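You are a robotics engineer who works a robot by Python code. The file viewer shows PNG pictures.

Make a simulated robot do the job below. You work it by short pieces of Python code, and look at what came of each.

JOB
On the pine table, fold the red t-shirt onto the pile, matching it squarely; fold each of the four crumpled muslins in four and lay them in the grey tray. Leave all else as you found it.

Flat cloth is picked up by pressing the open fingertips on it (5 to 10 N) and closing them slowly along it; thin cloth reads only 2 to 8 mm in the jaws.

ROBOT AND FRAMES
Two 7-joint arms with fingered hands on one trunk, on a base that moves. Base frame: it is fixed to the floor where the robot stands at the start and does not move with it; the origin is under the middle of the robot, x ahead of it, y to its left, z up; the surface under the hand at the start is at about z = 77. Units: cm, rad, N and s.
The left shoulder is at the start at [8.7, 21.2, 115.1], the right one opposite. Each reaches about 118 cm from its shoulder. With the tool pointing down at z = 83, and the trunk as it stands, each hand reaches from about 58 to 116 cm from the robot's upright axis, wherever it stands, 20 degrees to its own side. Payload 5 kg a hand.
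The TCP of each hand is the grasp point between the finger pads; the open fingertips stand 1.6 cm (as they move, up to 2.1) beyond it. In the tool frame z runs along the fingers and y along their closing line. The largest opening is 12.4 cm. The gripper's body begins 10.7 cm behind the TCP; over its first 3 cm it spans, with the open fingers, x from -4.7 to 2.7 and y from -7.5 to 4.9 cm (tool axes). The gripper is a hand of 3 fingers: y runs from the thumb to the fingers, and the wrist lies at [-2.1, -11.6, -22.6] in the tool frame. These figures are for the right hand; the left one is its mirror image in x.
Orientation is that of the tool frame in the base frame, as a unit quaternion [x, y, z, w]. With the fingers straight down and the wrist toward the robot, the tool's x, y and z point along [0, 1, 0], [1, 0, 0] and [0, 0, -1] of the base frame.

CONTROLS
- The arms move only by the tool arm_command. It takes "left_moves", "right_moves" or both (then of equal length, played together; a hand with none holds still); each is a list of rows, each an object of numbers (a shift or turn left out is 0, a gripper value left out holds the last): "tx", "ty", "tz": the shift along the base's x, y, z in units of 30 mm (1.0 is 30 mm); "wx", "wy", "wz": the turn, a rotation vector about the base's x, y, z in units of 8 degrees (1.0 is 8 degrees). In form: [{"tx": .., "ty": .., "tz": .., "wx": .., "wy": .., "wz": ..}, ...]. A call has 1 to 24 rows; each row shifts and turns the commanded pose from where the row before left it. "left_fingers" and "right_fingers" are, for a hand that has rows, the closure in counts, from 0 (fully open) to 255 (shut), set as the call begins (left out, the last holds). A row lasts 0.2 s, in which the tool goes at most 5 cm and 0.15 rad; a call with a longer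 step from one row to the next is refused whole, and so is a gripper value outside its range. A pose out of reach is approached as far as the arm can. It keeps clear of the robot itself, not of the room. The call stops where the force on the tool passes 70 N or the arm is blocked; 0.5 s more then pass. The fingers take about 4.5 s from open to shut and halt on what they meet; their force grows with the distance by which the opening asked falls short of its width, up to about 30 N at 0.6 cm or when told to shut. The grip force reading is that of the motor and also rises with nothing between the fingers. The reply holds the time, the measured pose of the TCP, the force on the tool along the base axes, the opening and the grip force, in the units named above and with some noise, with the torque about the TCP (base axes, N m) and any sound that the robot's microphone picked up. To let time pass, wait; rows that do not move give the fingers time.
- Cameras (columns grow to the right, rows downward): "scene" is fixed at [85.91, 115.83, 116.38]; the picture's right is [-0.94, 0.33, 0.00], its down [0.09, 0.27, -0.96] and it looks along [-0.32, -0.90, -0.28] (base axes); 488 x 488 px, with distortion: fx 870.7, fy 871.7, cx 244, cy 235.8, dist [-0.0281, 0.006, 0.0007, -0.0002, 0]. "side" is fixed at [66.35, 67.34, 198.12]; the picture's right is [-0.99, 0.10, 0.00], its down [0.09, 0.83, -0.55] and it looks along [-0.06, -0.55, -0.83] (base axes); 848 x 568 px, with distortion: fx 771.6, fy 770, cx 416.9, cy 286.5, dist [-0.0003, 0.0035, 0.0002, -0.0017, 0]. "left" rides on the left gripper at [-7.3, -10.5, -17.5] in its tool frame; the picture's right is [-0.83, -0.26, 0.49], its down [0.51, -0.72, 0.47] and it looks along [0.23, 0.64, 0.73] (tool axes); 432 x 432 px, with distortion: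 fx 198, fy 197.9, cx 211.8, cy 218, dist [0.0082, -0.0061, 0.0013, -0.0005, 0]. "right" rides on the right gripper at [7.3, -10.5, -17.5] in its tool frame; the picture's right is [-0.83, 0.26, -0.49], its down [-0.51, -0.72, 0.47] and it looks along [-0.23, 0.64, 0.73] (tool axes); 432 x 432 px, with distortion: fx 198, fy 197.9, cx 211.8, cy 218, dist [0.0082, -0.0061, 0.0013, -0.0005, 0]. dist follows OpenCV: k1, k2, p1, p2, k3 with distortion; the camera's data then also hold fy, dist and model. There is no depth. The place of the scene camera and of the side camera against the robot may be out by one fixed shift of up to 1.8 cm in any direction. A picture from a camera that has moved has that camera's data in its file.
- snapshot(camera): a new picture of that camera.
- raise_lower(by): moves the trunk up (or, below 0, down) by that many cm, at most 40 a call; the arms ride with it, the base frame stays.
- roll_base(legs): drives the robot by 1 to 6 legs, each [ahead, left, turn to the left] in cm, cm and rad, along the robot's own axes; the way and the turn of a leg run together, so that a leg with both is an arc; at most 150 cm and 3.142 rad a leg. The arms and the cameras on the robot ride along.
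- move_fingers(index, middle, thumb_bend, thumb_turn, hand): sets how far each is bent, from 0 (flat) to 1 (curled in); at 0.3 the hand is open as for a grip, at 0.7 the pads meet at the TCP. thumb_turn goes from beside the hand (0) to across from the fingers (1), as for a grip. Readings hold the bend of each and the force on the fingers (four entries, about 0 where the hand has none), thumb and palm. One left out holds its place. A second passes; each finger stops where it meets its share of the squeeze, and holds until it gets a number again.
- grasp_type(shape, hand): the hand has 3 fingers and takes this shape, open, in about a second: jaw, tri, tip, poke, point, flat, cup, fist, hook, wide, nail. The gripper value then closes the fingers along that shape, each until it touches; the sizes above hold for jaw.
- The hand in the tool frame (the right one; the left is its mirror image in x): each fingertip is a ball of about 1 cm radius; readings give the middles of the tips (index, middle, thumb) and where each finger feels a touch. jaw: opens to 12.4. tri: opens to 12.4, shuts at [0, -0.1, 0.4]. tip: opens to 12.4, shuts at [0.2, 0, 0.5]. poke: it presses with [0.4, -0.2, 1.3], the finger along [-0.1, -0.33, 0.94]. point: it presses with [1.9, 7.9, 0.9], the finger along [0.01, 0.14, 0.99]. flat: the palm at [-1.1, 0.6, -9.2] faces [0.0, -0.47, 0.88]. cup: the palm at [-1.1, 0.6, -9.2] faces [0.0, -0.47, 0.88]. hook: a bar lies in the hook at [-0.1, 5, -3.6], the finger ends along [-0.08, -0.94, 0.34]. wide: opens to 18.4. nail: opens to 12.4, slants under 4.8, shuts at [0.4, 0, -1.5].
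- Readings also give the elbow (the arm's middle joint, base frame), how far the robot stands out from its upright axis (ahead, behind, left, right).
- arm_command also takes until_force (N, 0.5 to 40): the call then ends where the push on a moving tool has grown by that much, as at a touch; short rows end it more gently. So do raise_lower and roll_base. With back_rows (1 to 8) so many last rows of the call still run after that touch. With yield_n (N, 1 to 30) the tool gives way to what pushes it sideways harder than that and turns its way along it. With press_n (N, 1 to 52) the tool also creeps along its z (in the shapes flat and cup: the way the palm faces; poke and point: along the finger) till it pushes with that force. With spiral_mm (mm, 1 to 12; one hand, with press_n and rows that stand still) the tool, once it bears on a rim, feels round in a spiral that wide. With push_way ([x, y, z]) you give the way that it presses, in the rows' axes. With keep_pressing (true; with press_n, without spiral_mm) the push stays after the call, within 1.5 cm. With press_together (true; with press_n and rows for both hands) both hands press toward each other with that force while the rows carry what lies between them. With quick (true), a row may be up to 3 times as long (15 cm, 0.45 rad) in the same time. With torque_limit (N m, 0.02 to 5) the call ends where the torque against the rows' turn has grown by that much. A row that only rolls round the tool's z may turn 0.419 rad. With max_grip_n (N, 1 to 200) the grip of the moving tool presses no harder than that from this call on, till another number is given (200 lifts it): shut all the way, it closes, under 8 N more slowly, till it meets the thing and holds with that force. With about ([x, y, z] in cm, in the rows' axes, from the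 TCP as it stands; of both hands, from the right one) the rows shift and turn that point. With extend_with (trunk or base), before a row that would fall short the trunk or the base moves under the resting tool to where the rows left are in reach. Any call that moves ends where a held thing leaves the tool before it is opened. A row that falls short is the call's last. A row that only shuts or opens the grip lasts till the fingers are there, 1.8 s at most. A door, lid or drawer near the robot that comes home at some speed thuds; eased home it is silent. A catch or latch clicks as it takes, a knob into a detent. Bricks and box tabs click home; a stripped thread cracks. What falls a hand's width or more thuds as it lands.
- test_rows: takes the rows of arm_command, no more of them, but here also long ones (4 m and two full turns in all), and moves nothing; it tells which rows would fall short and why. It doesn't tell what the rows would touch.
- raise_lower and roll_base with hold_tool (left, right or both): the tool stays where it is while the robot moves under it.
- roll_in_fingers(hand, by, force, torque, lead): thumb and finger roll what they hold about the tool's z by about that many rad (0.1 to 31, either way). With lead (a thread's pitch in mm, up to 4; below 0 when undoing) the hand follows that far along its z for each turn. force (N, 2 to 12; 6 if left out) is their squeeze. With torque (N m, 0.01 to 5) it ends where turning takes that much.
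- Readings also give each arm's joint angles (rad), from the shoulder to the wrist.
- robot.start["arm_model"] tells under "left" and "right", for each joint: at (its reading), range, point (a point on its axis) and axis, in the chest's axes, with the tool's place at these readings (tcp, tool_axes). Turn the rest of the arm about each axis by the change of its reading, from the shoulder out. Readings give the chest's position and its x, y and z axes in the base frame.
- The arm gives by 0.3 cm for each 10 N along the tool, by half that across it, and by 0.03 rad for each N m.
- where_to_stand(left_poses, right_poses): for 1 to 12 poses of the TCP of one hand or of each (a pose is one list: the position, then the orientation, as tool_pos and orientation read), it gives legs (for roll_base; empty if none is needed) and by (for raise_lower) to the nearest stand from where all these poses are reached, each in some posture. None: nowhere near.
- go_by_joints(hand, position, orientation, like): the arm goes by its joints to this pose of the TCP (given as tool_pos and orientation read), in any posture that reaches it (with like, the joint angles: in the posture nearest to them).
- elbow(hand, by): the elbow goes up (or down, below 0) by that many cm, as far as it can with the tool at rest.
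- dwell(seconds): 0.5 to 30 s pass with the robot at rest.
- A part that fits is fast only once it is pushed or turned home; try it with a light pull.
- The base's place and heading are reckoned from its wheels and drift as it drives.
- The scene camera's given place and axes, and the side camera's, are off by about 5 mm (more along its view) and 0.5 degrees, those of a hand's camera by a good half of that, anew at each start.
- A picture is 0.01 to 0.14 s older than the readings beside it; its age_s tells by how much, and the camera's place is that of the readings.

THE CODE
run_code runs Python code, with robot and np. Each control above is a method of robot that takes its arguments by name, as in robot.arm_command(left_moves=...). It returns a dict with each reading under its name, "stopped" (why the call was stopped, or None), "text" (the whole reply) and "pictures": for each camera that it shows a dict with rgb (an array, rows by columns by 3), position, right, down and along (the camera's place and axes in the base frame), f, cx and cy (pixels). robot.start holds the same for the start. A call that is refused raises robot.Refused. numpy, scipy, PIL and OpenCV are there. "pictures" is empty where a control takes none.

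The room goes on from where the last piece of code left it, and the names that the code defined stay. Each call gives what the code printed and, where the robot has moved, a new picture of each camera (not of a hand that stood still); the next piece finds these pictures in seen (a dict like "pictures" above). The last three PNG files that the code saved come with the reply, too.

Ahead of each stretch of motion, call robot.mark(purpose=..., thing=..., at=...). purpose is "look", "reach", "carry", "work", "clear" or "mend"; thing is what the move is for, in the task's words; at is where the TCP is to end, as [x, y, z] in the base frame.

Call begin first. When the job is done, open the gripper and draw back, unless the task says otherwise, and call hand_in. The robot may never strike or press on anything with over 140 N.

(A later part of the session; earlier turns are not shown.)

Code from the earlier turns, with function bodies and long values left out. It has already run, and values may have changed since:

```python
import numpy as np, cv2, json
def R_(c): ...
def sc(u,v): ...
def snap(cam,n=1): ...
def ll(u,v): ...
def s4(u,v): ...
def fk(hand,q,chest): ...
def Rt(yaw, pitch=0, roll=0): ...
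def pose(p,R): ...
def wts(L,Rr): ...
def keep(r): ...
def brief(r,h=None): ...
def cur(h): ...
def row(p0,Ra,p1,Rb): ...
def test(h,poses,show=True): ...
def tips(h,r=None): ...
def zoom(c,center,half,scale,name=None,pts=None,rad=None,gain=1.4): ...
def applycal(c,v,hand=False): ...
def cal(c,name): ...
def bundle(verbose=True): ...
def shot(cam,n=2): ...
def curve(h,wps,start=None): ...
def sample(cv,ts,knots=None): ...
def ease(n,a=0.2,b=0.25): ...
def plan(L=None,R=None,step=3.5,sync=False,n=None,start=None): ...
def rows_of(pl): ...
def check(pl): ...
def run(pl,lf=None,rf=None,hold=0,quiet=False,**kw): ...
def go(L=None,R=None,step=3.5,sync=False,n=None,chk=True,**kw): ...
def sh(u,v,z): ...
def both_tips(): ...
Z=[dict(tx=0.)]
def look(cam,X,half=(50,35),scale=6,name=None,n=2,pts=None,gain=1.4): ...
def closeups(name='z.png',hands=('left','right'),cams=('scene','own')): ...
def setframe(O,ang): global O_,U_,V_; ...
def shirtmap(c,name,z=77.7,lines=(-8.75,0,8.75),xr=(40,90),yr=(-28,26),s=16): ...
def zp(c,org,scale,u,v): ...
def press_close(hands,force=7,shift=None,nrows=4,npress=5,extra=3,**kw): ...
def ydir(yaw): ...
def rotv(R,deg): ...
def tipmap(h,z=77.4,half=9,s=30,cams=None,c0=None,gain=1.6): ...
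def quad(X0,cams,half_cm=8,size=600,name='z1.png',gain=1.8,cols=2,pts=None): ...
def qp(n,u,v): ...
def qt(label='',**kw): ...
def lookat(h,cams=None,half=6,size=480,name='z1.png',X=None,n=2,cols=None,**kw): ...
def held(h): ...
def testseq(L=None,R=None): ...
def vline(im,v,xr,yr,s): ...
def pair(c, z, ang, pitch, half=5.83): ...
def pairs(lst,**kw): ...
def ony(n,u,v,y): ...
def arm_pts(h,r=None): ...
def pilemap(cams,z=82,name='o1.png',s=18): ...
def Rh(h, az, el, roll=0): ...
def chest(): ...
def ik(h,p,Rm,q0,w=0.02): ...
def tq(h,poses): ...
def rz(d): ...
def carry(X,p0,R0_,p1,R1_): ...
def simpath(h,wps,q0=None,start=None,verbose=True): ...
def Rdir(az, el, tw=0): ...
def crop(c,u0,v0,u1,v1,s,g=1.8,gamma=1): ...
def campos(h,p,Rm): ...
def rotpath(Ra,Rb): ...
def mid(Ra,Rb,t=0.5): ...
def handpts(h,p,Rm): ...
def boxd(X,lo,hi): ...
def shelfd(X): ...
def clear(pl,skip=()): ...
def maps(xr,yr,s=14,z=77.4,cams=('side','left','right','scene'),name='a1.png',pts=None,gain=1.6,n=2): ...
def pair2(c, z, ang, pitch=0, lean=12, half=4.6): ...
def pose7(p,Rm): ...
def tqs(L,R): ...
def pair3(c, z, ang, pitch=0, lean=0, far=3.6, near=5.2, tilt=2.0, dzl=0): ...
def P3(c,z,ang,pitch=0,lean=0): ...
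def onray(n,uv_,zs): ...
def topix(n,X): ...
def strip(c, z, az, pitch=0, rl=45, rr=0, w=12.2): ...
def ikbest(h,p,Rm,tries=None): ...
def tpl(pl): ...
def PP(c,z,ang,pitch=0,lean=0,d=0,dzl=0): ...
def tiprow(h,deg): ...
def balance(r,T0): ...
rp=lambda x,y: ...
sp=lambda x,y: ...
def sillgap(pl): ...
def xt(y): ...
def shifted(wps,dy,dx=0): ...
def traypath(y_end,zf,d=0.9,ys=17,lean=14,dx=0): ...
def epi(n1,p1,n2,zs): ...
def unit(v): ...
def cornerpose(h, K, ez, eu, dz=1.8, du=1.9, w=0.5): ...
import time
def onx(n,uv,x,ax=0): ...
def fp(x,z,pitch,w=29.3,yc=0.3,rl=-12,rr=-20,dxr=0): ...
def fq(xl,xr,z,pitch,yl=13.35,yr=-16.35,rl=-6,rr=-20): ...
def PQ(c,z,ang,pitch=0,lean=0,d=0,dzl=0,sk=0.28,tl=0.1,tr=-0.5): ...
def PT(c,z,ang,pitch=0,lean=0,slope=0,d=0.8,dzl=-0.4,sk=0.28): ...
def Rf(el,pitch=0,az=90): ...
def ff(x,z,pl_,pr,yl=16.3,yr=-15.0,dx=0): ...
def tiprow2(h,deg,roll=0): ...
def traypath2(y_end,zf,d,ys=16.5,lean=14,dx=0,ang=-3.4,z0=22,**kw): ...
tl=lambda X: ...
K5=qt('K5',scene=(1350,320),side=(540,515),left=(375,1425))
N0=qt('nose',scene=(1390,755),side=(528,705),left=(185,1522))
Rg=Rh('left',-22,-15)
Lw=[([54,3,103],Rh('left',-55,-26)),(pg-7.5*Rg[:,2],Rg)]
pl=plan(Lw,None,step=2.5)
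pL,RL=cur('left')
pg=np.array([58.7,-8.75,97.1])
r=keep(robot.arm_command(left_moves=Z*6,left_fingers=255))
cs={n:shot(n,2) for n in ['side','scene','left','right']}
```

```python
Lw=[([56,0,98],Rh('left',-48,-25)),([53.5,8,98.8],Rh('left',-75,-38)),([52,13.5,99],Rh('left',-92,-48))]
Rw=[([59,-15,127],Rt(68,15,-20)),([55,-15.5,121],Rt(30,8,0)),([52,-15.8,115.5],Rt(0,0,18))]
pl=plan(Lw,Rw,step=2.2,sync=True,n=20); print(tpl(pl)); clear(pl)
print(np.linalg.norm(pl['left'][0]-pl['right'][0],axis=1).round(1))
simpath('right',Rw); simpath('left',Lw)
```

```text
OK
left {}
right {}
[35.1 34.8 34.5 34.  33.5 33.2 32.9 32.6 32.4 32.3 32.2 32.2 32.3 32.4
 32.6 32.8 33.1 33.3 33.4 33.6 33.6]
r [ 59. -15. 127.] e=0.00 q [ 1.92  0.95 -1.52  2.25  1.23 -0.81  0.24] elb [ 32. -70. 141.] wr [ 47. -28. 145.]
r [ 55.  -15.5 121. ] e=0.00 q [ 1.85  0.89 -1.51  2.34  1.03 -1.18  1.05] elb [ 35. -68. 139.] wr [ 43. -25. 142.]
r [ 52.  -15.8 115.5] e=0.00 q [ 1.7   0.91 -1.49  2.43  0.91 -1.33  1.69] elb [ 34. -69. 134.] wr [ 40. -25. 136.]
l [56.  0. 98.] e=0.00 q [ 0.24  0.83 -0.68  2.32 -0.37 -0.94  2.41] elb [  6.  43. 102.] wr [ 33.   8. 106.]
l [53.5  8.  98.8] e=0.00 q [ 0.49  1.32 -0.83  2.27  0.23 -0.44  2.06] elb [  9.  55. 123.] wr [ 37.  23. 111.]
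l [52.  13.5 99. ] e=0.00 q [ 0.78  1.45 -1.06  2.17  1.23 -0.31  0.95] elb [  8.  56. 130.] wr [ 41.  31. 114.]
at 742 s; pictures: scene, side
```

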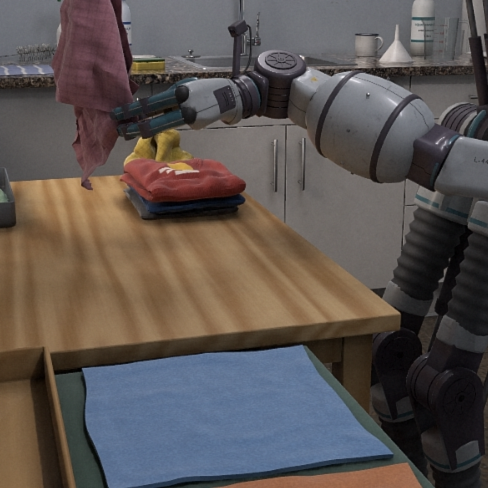

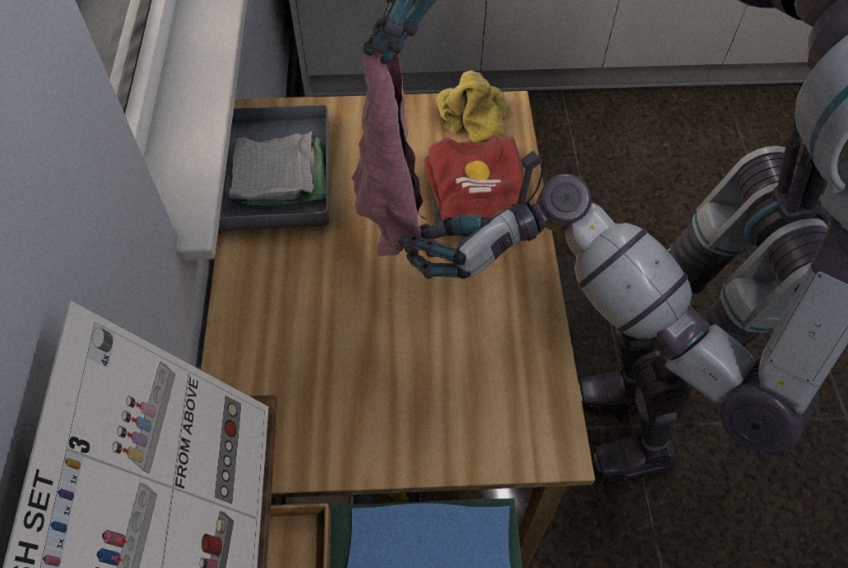

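```python
robot.mark(purpose='work',thing='pink muslin',at=[52,-15.8,115.5])
r=run(pl)
time.sleep(3.3)
cs={n:shot(n,2) for n in ['side','scene','left','right']}
quad(np.array([52,-1,96]),cs,half_cm=24,size=850,name='z1.png',gain=3.0)
```

```text
t=746.9 stop=None 
 l p=[51.96, 13.46, 99.04] F=[-1.2, 0.4, 0.4] open=0.00 gf=30.2 ff=[0.1, 0.0, 0.0, 0.0, 0.0, 0.0] elb=[9.0, 56.0, 131.0] 
 r p=[52.05, -15.79, 115.48] F=[-0.5, -0.2, 0.5] open=0.00 gf=30.0 ff=[0.0, 0.0, 0.1, 0.0, 0.0, 0.0] elb=[34.0, -69.0, 137.0]
at 748 s; pictures: scene, right, left, side, z1.png
```

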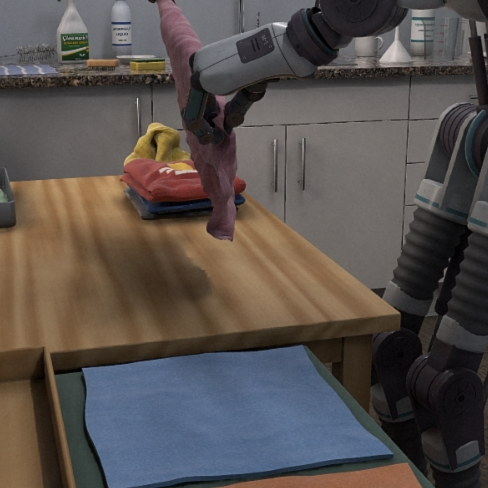

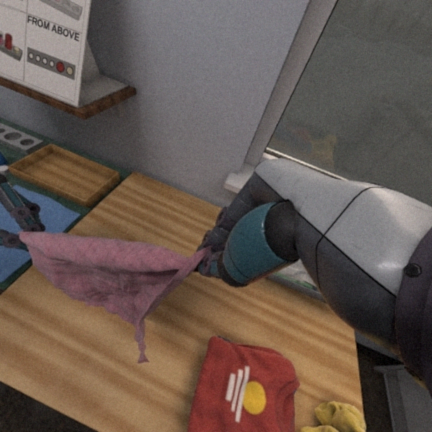

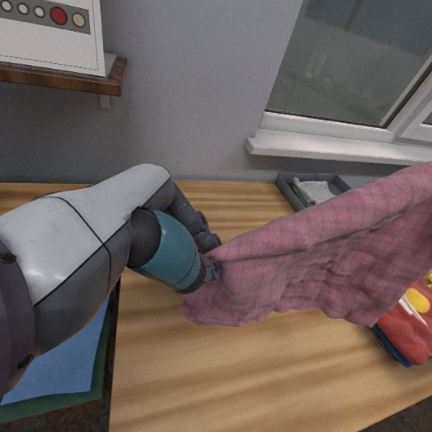

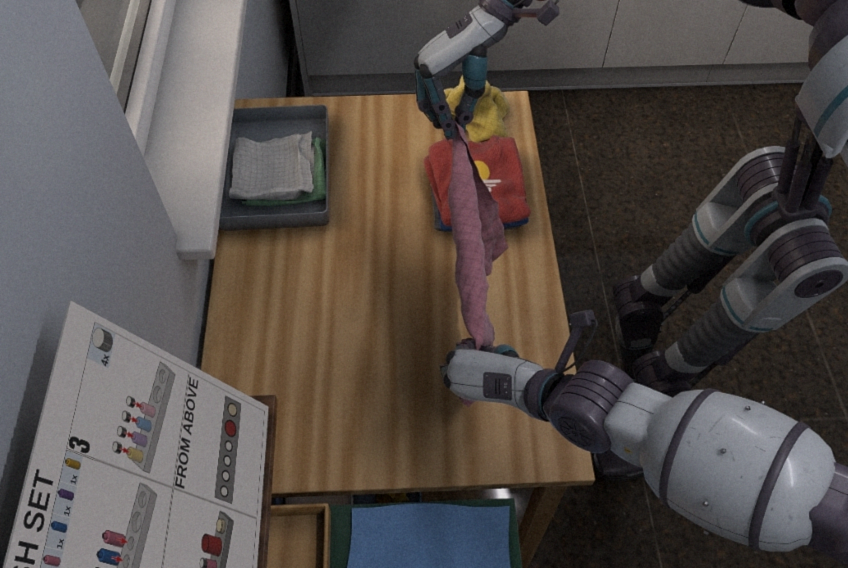

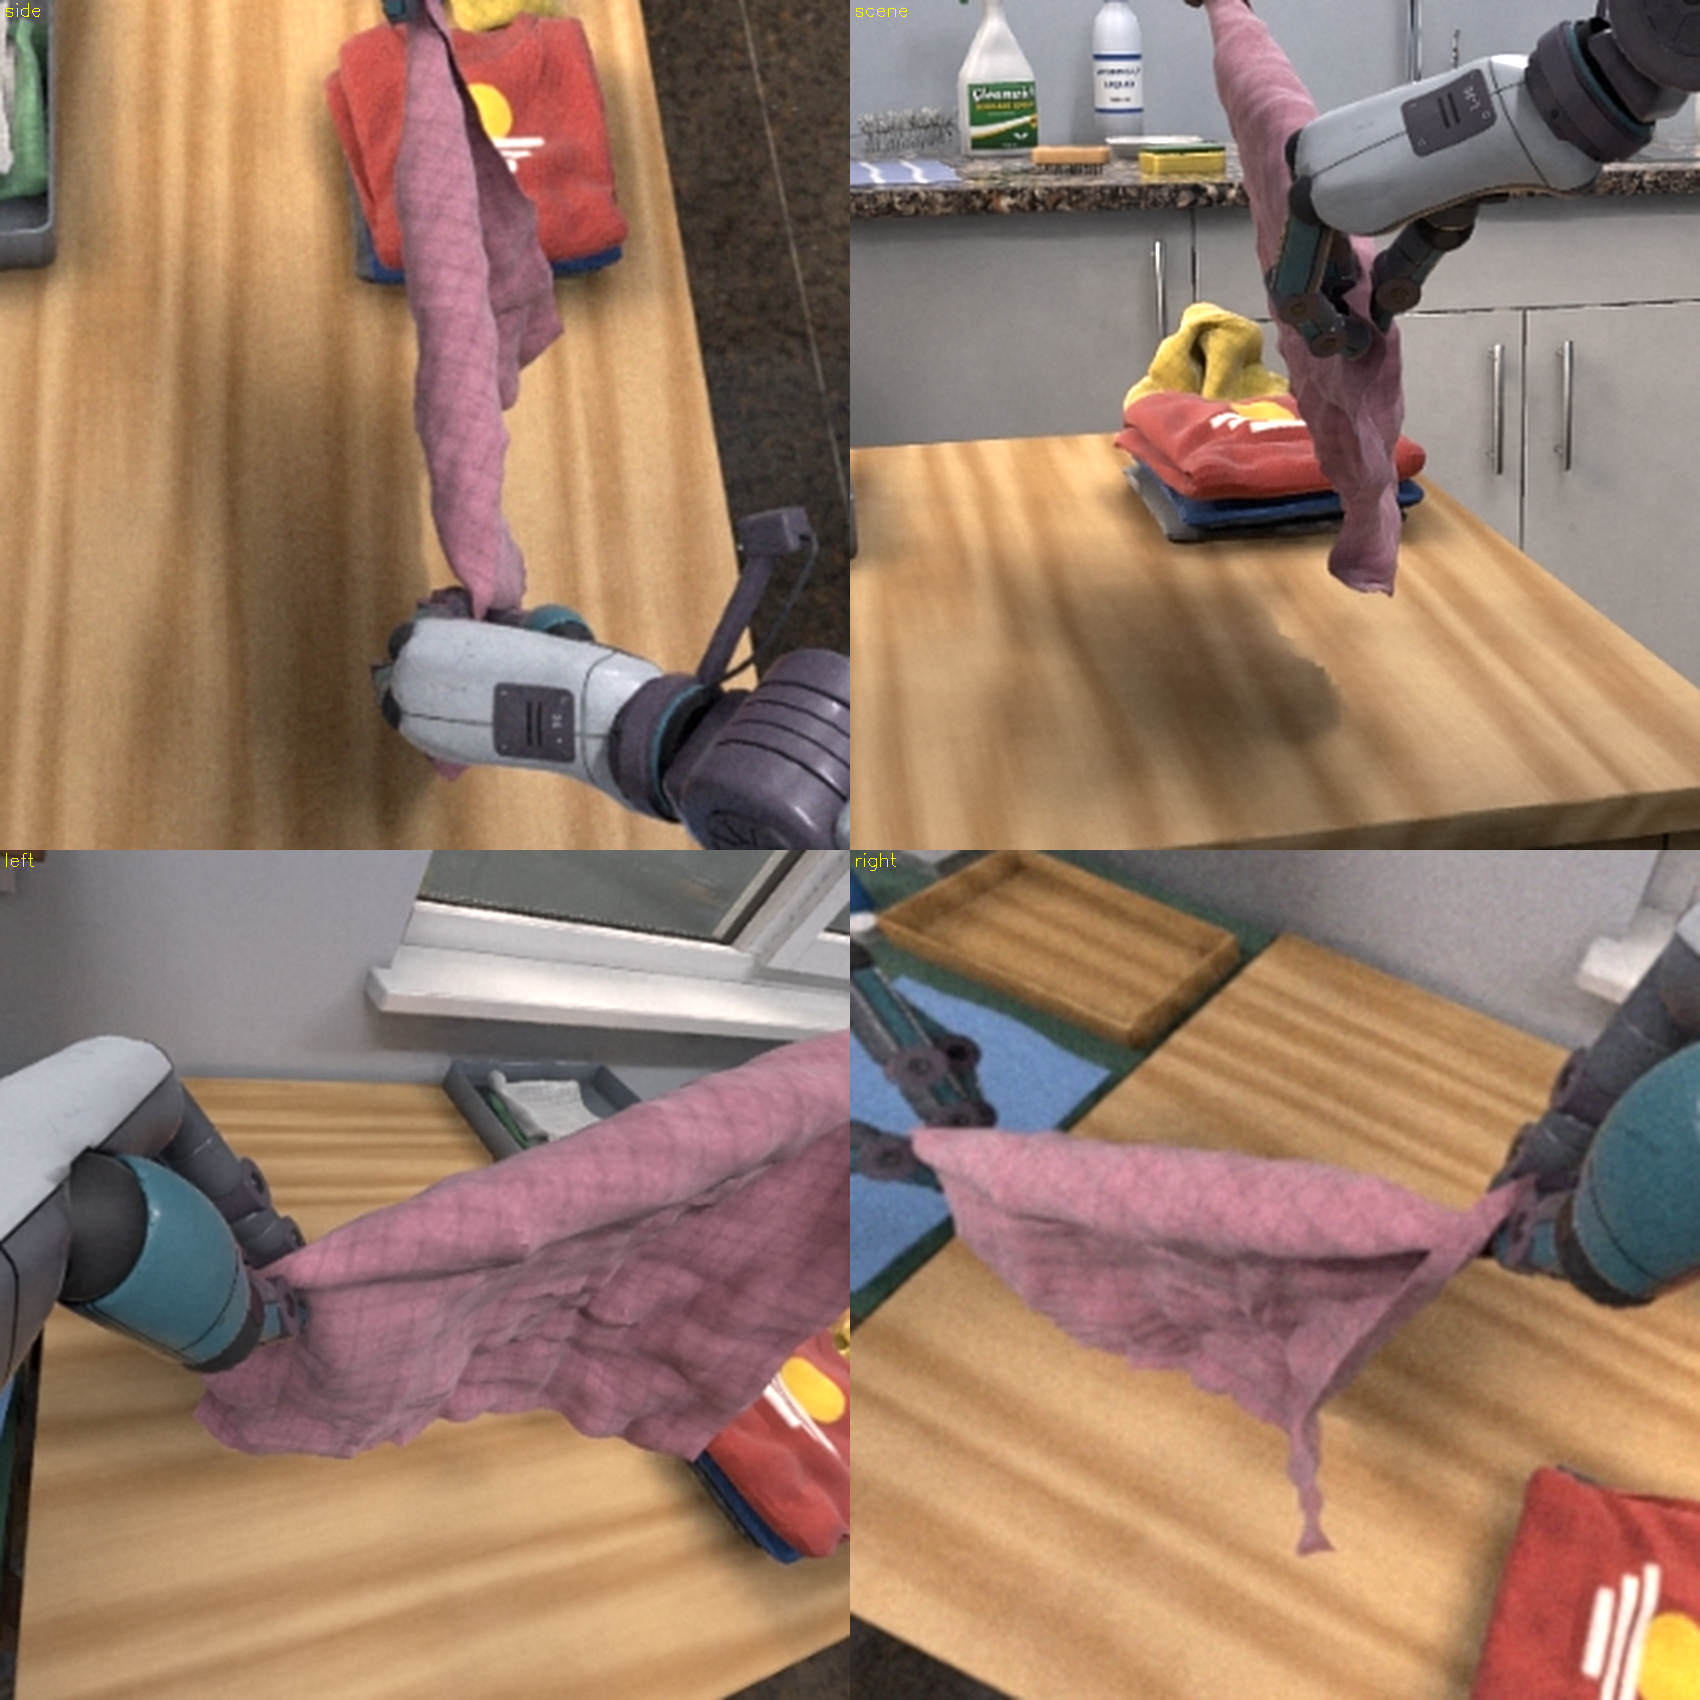

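```python
time.sleep(2)
cs={n:shot(n,3) for n in ['side','scene','left','right']}
quad(np.array([52,-1,96]),cs,half_cm=24,size=850,name='z1.png',gain=3.0)
K5=qt('K5',side=(563,332),left=(697,1458),right=(1333,1550))
K6=qt('K6',scene=(1392,595),left=(195,1412),side=(455,778))
qt('bend',left=(555,1408),right=(1300,1435))
qt('mid',left=(350,1455),right=(1130,1368))
```

```text
K5 [ 42.07 -11.89  89.16] [0.33 0.32 0.63]
K6 [51.92 16.12 85.49] [0.84 0.47 0.51]
bend [47.26 -7.25 86.14] [0.28 0.28]
mid [48.5   6.17 81.69] [0.12 0.12]
at 748 s; pictures: z1.png
```

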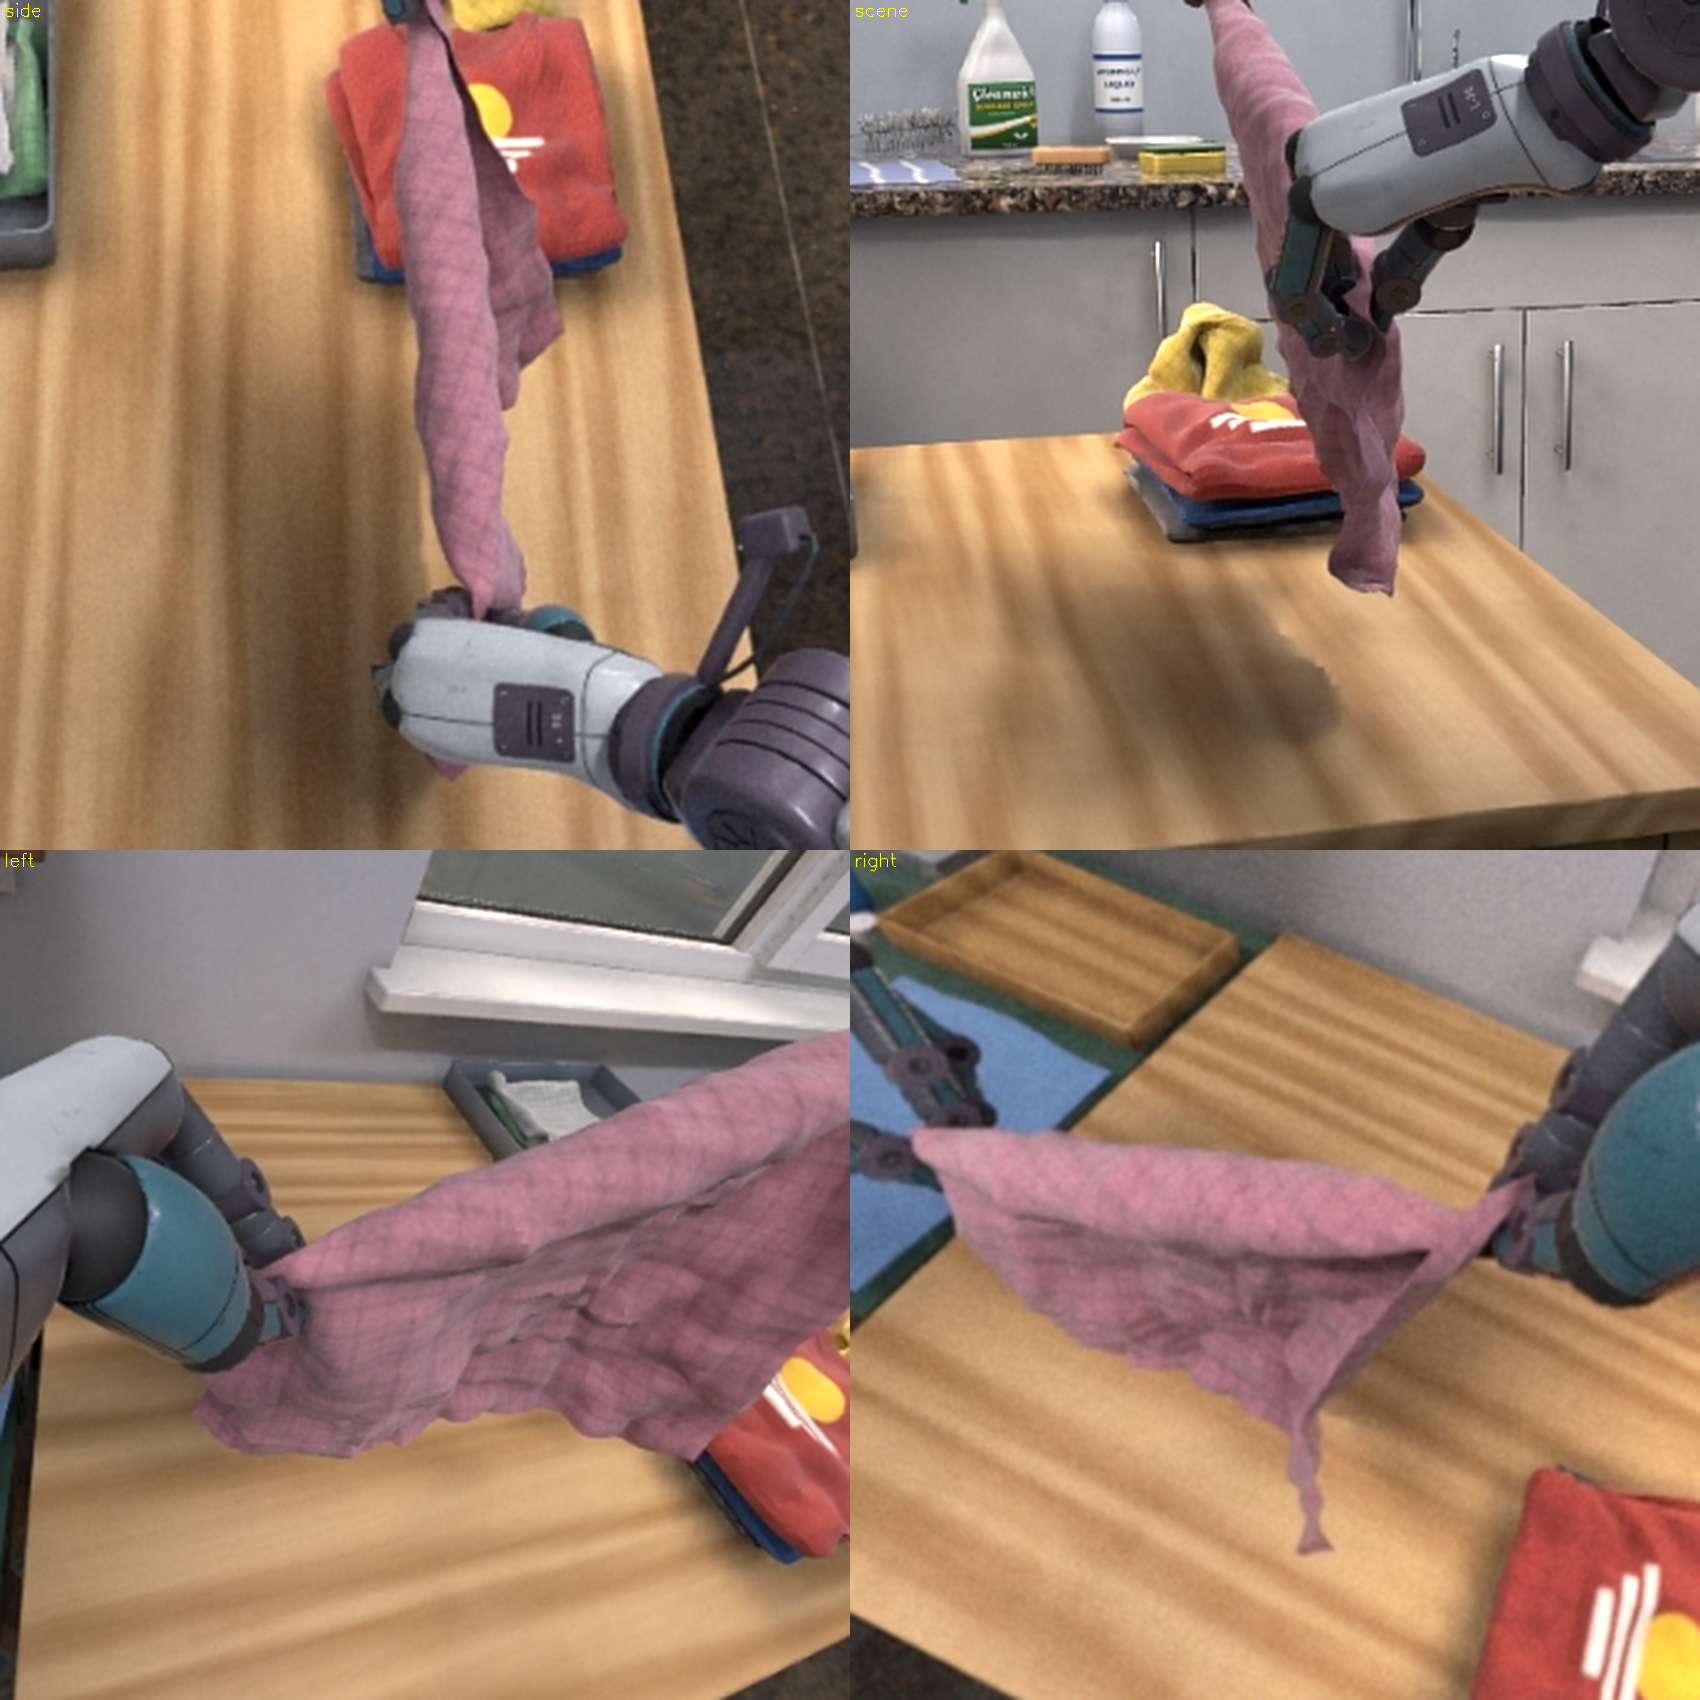

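```python
Lw=[([53,13.6,93.5],Rt(0,0,-42)),([56.5,13.6,89.3],Rt(0,-3,-38)),([62,13.6,85],Rt(0,-8,-32)),([67.5,13.6,81.8],Rt(0,-10,-28))]
Rw=[([54,-16.6,107],Rt(0,0,18)),([61,-16.6,101.7],Rt(0,-3,18)),([71.5,-16.6,93.5],Rt(0,-10,16)),([81,-16.6,83.5],Rt(0,-15,15))]
pl=plan(Lw,Rw,step=2.4,sync=True); print(tpl(pl)); clear(pl)
print(np.linalg.norm(pl['left'][0]-pl['right'][0],axis=1).round(1))
if tpl(pl)=='OK':
    robot.mark(purpose='work',thing='pink muslin',at=[81,-16.6,83.5])
    r=run(pl)
    time.sleep(1)
    maps((38,90),(-25,25),s=13,name='a1.png')
```

```text
OK
left {'table': (7.7, 'knuckle', 25)}
right {'sill': (0.5, 'knuckle', 25), 'wall': (7.7, 'knuckle', 25)}
[33.6 33.5 33.4 33.4 33.3 33.2 33.1 33.  33.  33.  32.9 32.9 32.9 32.8
 32.8 32.8 32.8 32.8 32.8 32.8 32.9 32.9 33.  33.  33.1 33.1]
t=755.5 stop=None 
 l p=[67.49, 13.68, 81.78] F=[-0.9, 0.1, 0.4] open=0.00 gf=30.4 ff=[0.1, 0.1, 0.1, 0.0, 0.0, 0.0] elb=[25.0, 48.0, 119.0] 
 r p=[81.0, -16.56, 83.55] F=[-1.4, 0.6, 0.4] open=0.00 gf=30.4 ff=[0.0, 0.1, 0.0, 0.1, 0.1, 0.0] elb=[45.0, -52.0, 124.0]
at 756 s; pictures: scene, right, left, side, a1.png
```

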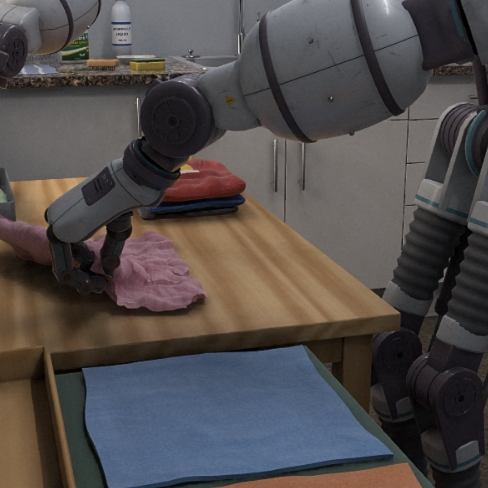

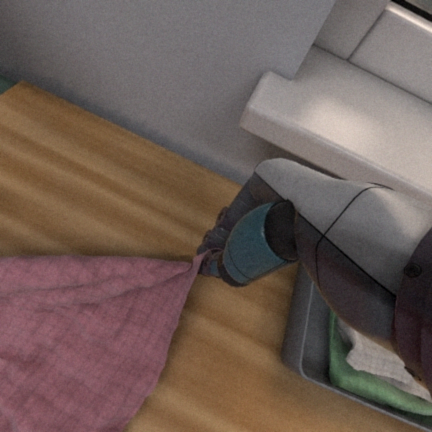

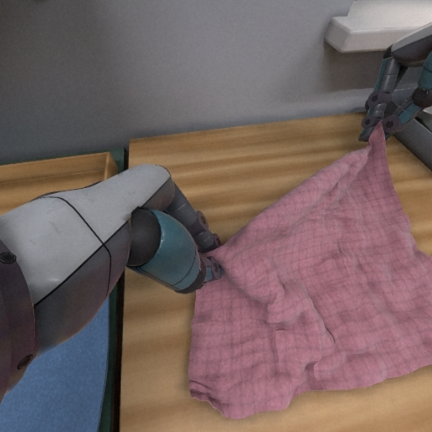

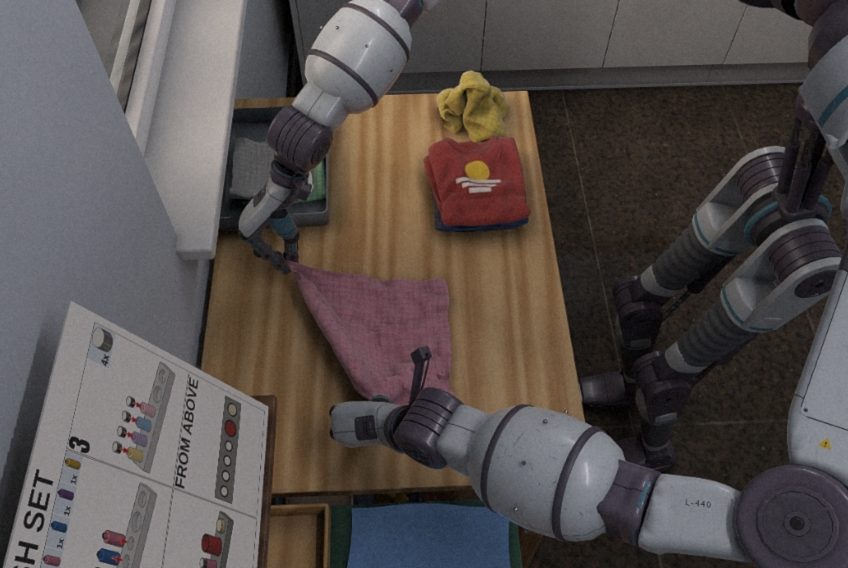

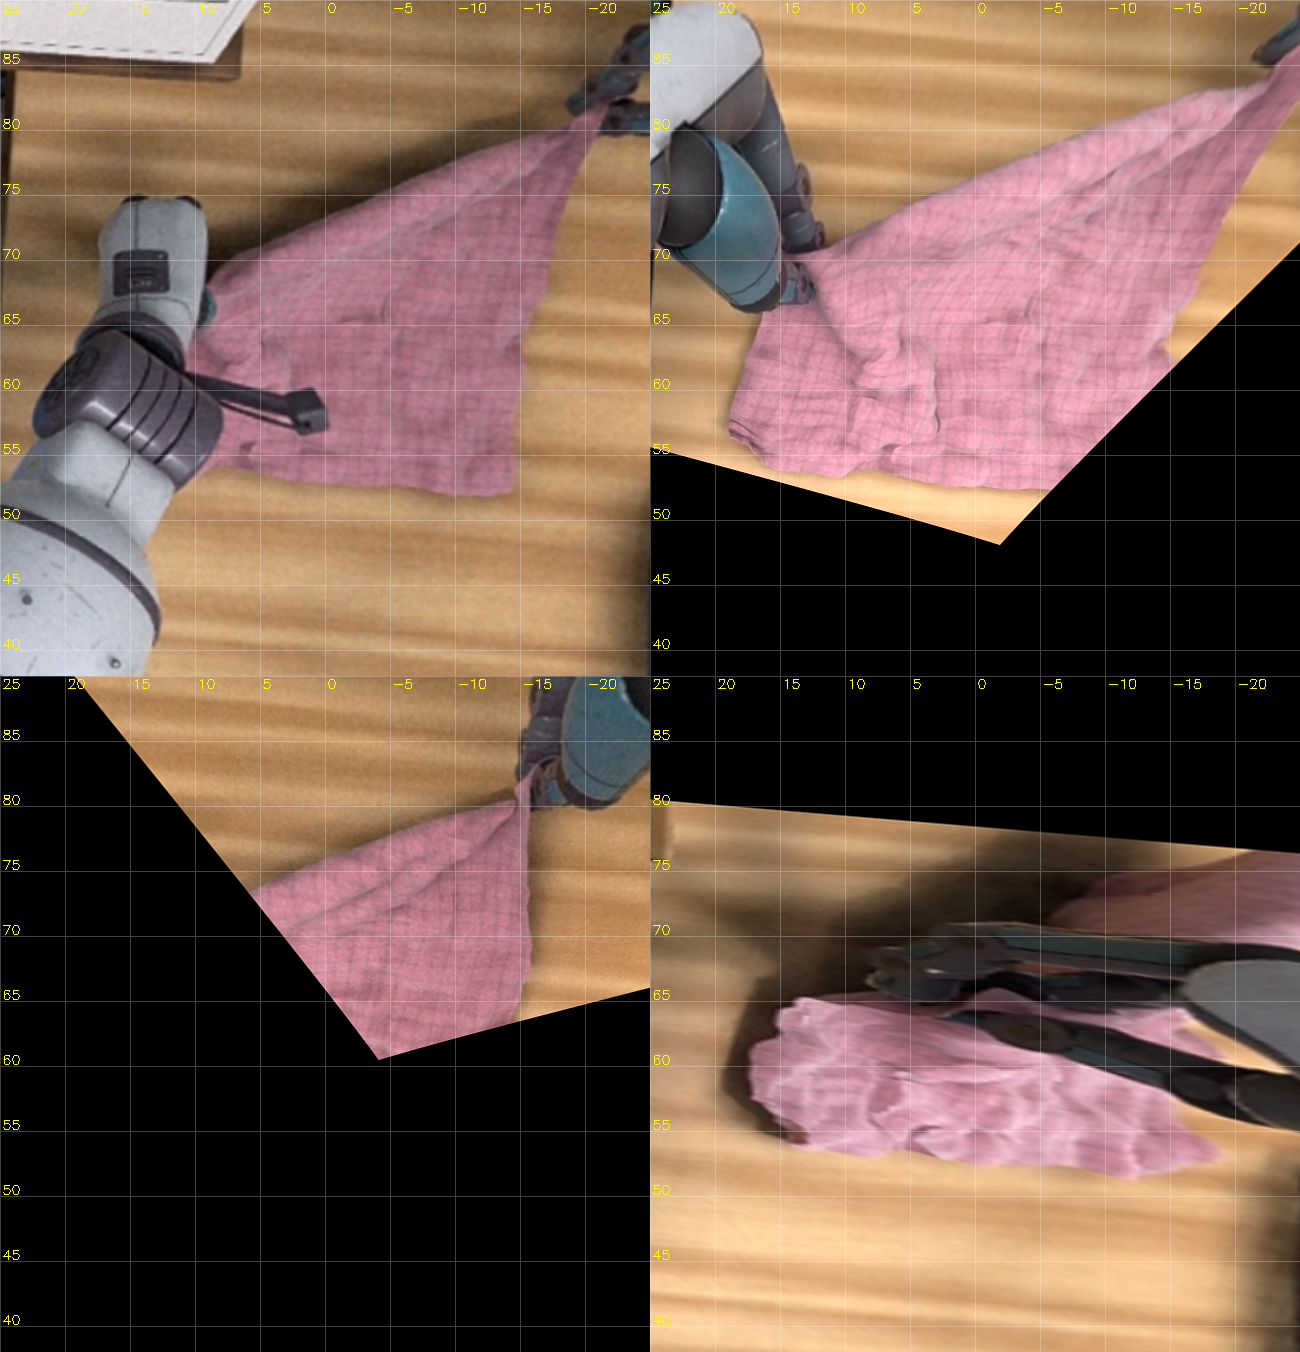

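```python
cs={n:shot(n,5) for n in ['scene','left']}
quad(np.array([57,15,78]),cs,half_cm=7,size=850,name='z1.png',gain=3.5)
```

```text
at 756 s; pictures: z1.png
```

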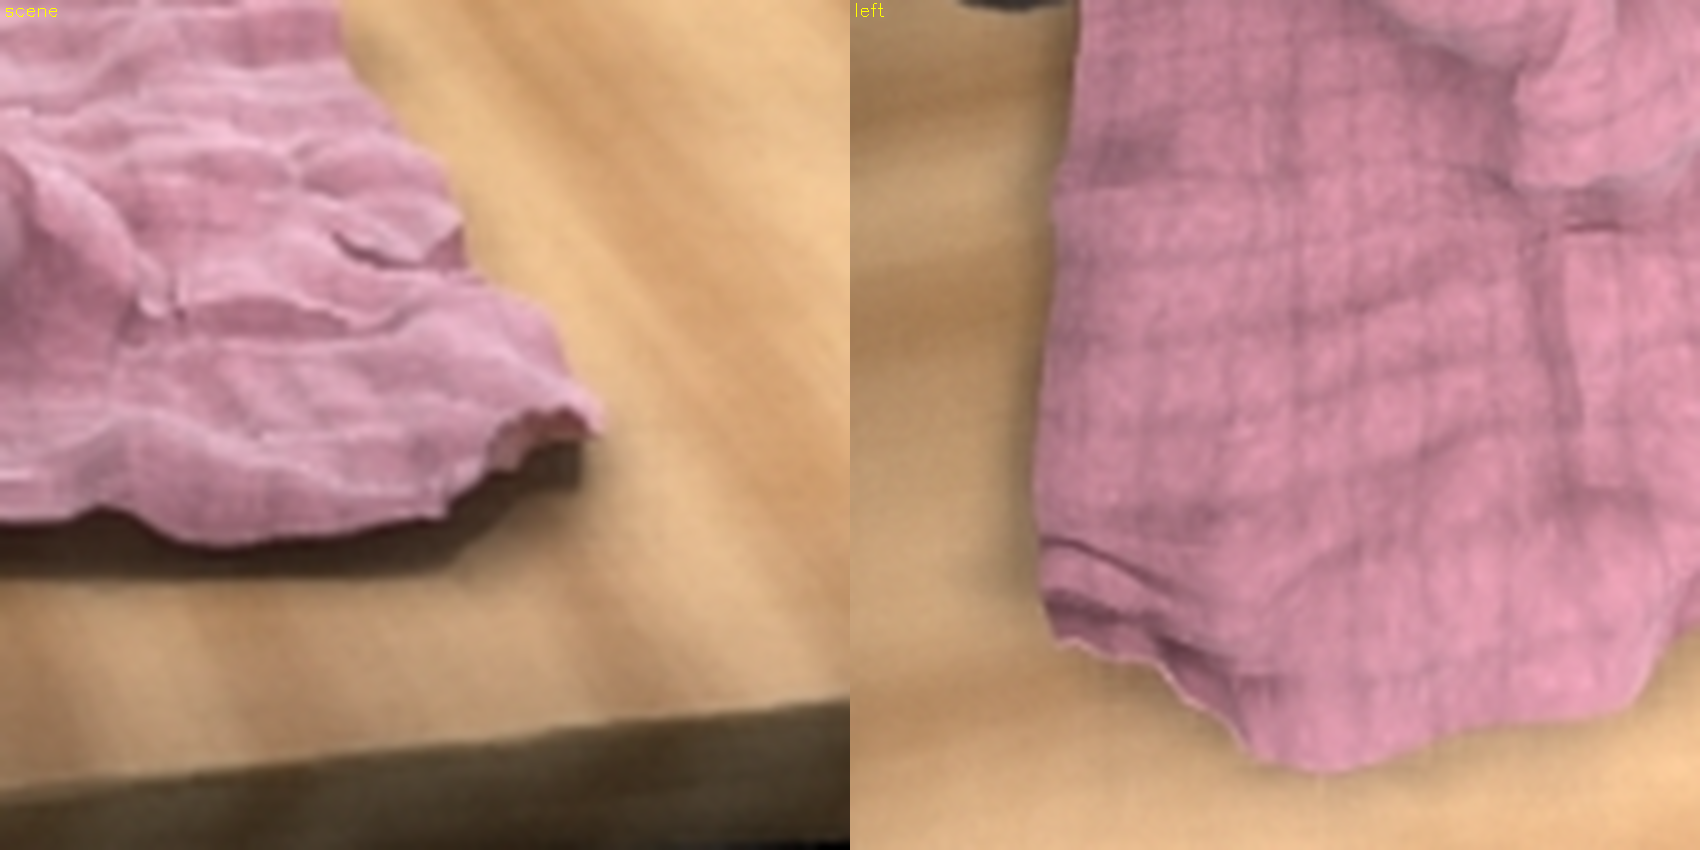

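```python
pL,RL=cur('left'); pR,RR=cur('right')
robot.mark(purpose='clear',thing='pink muslin',at=[float(v) for v in pR+[0,-1,5]])
r=keep(robot.arm_command(left_moves=Z*4,right_moves=Z*4,left_fingers=190,right_fingers=190))
r=go(L=[(pL+[0.3,2.0,3.8],Rt(0,-8,-24))],R=[(pR+[0.3,-1.2,4.2],Rt(0,-12,12))],n=4,quiet=True)
robot.mark(purpose='reach',thing='pink muslin',at=[54.5,-12,79.1])
Lw=[([62,16,86],Rt(-2,-3,-10)),([56.9,16,82.5],Rt(-4,0,0))]
Rw=[([68,-15.5,88],Rt(-1,-5,6)),([54.5,-12,82.5],Rt(-3,0,0))]
r=go(L=Lw,R=Rw,step=3.5,sync=True)
maps((44,84),(-22,24),s=15,name='a1.png')
```

```text
t=762.1 stop=None 
 l p=[56.97, 15.95, 82.51] F=[-1.2, 0.5, 0.6] open=3.17 gf=0.1 ff=[0.1, 0.0, 0.0, 0.0, 0.1, 0.0] elb=[20.0, 51.0, 121.0] 
 r p=[54.5, -12.04, 82.54] F=[-1.0, 0.2, 0.7] open=3.27 gf=0.1 ff=[0.0, 0.1, 0.0, 0.0, 0.1, 0.0] elb=[42.0, -55.0, 121.0]
at 762 s; pictures: scene, right, left, side, a1.png
```

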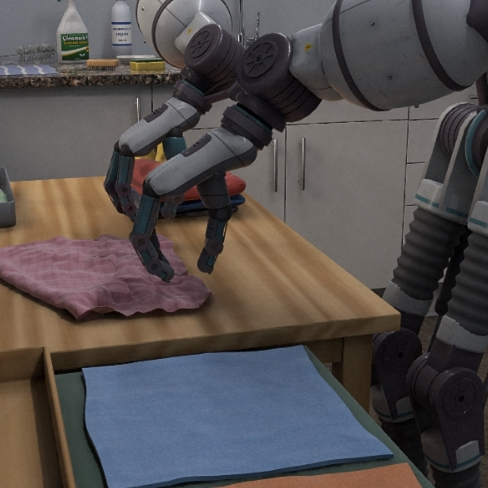

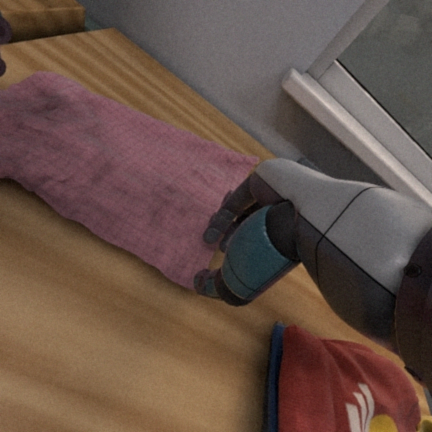

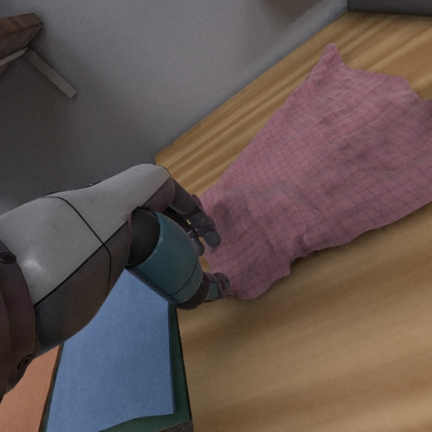

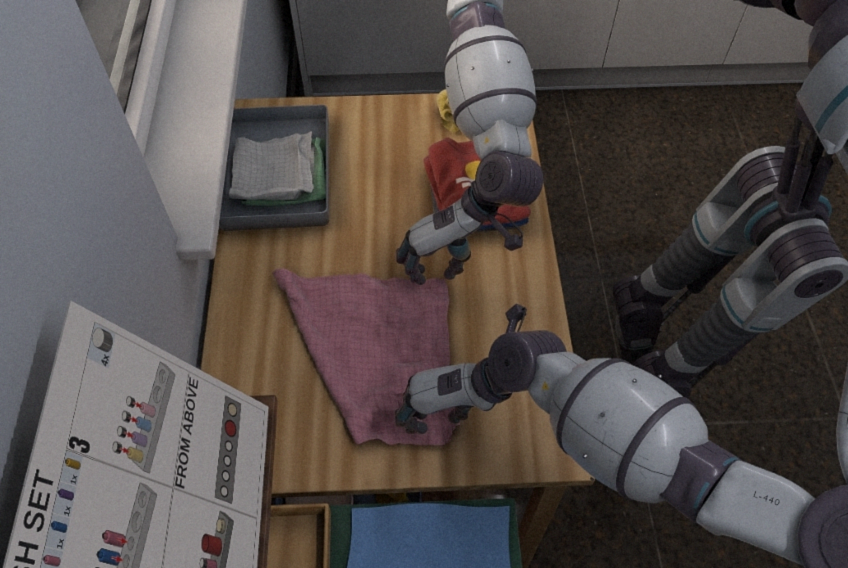

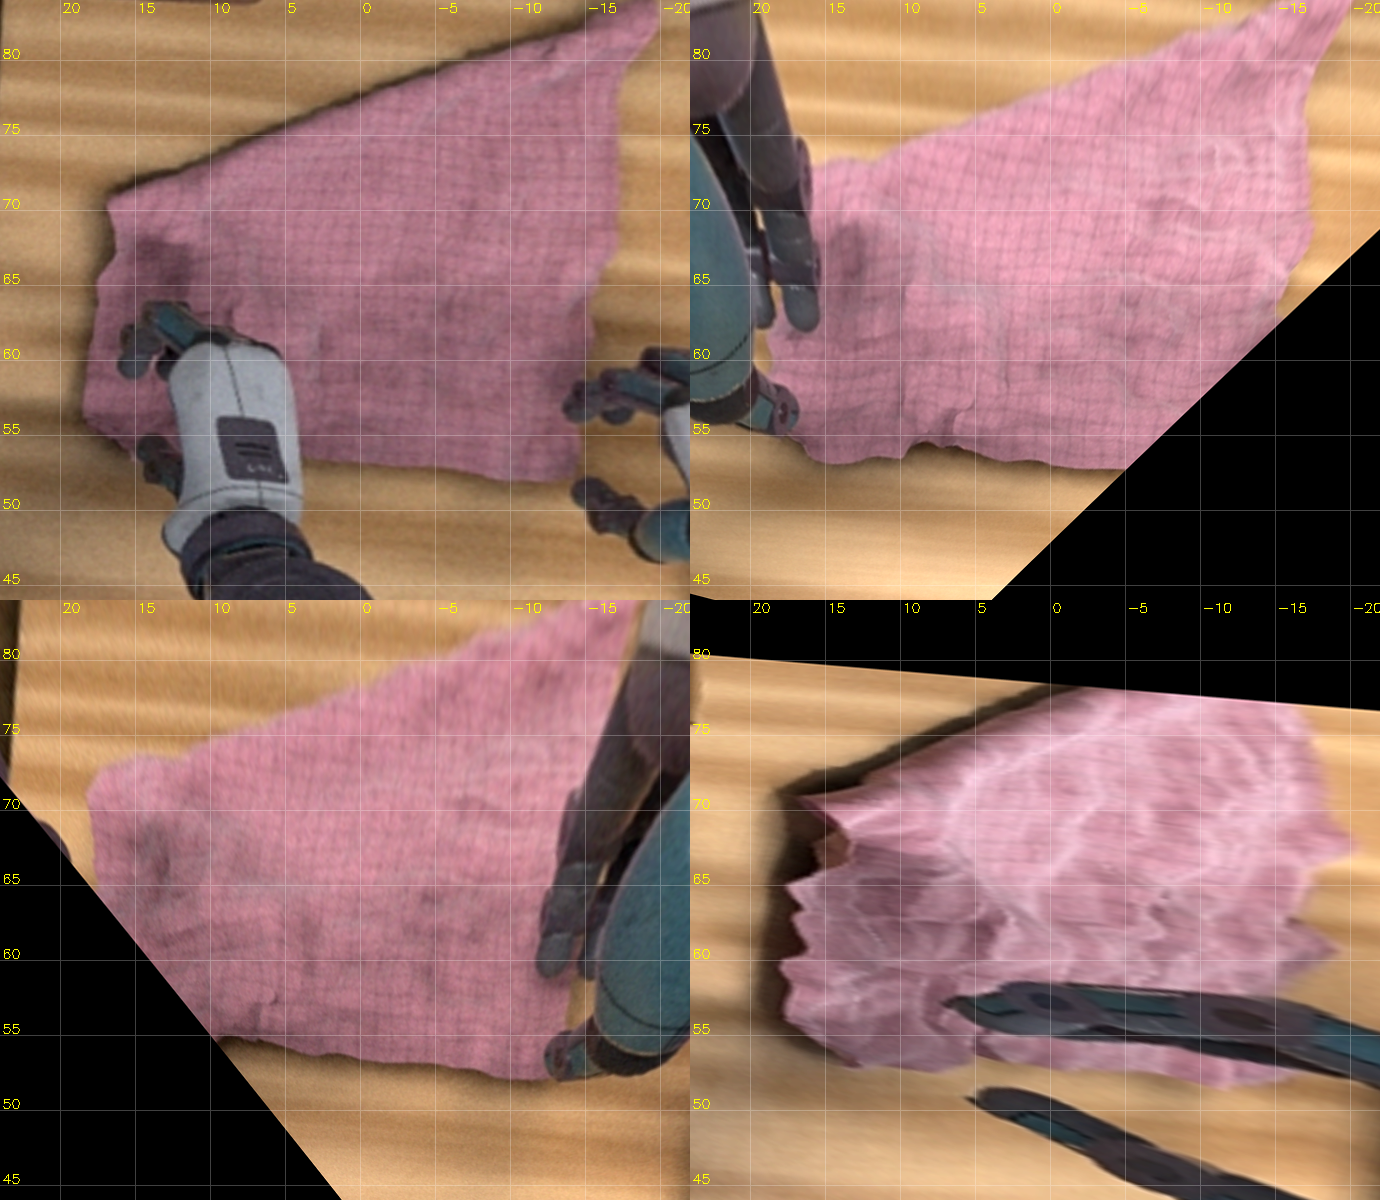

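```python
robot.mark(purpose='work',thing='pink muslin',at=[54.85,-11.6,78.7])
r=go(L=[([56.9,15.9,79.1],Rt(-4,0,0))],R=[([54.85,-11.6,79.1],Rt(-3,0,0))],n=3,quiet=True)
r=keep(robot.arm_command(left_moves=Z*4,right_moves=Z*4,press_n=7)); brief(r)
r=keep(robot.arm_command(left_moves=Z*6,right_moves=Z*6,left_fingers=255,right_fingers=255,press_n=7)); brief(r)
print(r['left_fingertips'],r['right_fingertips'])
r=go(L=[([57.0,15.9,84],Rt(-3,3,0))],R=[([55.2,-11.9,84],Rt(-2,3,0))],n=5)
cs={n:shot(n,2) for n in ['side','scene','left','right']}
quad(np.array([57,16,82]),{n:cs[n] for n in ['scene','left']},half_cm=8,size=700,name='z1.png',gain=3.0)
quad(np.array([55.2,-12,82]),{n:cs[n] for n in ['side','right']},half_cm=8,size=700,name='z2.png',gain=3.0)
```

```text
t=764.4 stop=None 
 l p=[56.86, 15.88, 78.4] F=[-0.8, 1.2, 8.0] open=3.20 gf=0.1 ff=[0.0, 0.0, 0.0, 0.0, 1.5, 0.1] elb=[20.0, 50.0, 119.0] 
 r p=[55.01, -11.57, 78.74] F=[-0.6, -0.2, 8.3] open=3.23 gf=0.0 ff=[1.4, 0.1, 0.1, 0.1, 5.4, 0.0] elb=[42.0, -54.0, 119.0]
t=767.5 stop=None 
 l p=[56.84, 15.87, 78.43] F=[-0.7, -0.4, 7.1] open=0.00 gf=29.8 ff=[0.0, 0.1, 0.1, 0.0, 3.2, 0.0] elb=[20.0, 50.0, 119.0] 
 r p=[54.92, -11.53, 78.79] F=[-1.7, -0.6, 9.6] open=0.00 gf=29.5 ff=[0.1, 0.1, 0.0, 0.1, 8.1, 0.1] elb=[42.0, -54.0, 119.0]
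[[-0.75, 0.38, 0.52], [1.46, 0.2, 0.37], [0.22, -0.91, 0.45]] [[0.93, 0.32, 0.5], [-1.8, 0.26, 0.35], [-0.07, -0.87, 0.36]]
t=769.0 stop=None 
 l p=[57.04, 15.97, 83.76] F=[-0.9, 0.5, 0.6] open=0.00 gf=30.0 ff=[0.1, 0.0, 0.1, 0.0, 0.0, 0.0] elb=[19.0, 52.0, 120.0] 
 r p=[55.18, -12.02, 83.74] F=[-0.4, 0.6, 0.6] open=0.00 gf=30.1 ff=[0.0, 0.0, 0.0, 0.1, 0.0, 0.0] elb=[42.0, -55.0, 121.0]
at 769 s; pictures: scene, right, left, side, z1.png, z2.png
```

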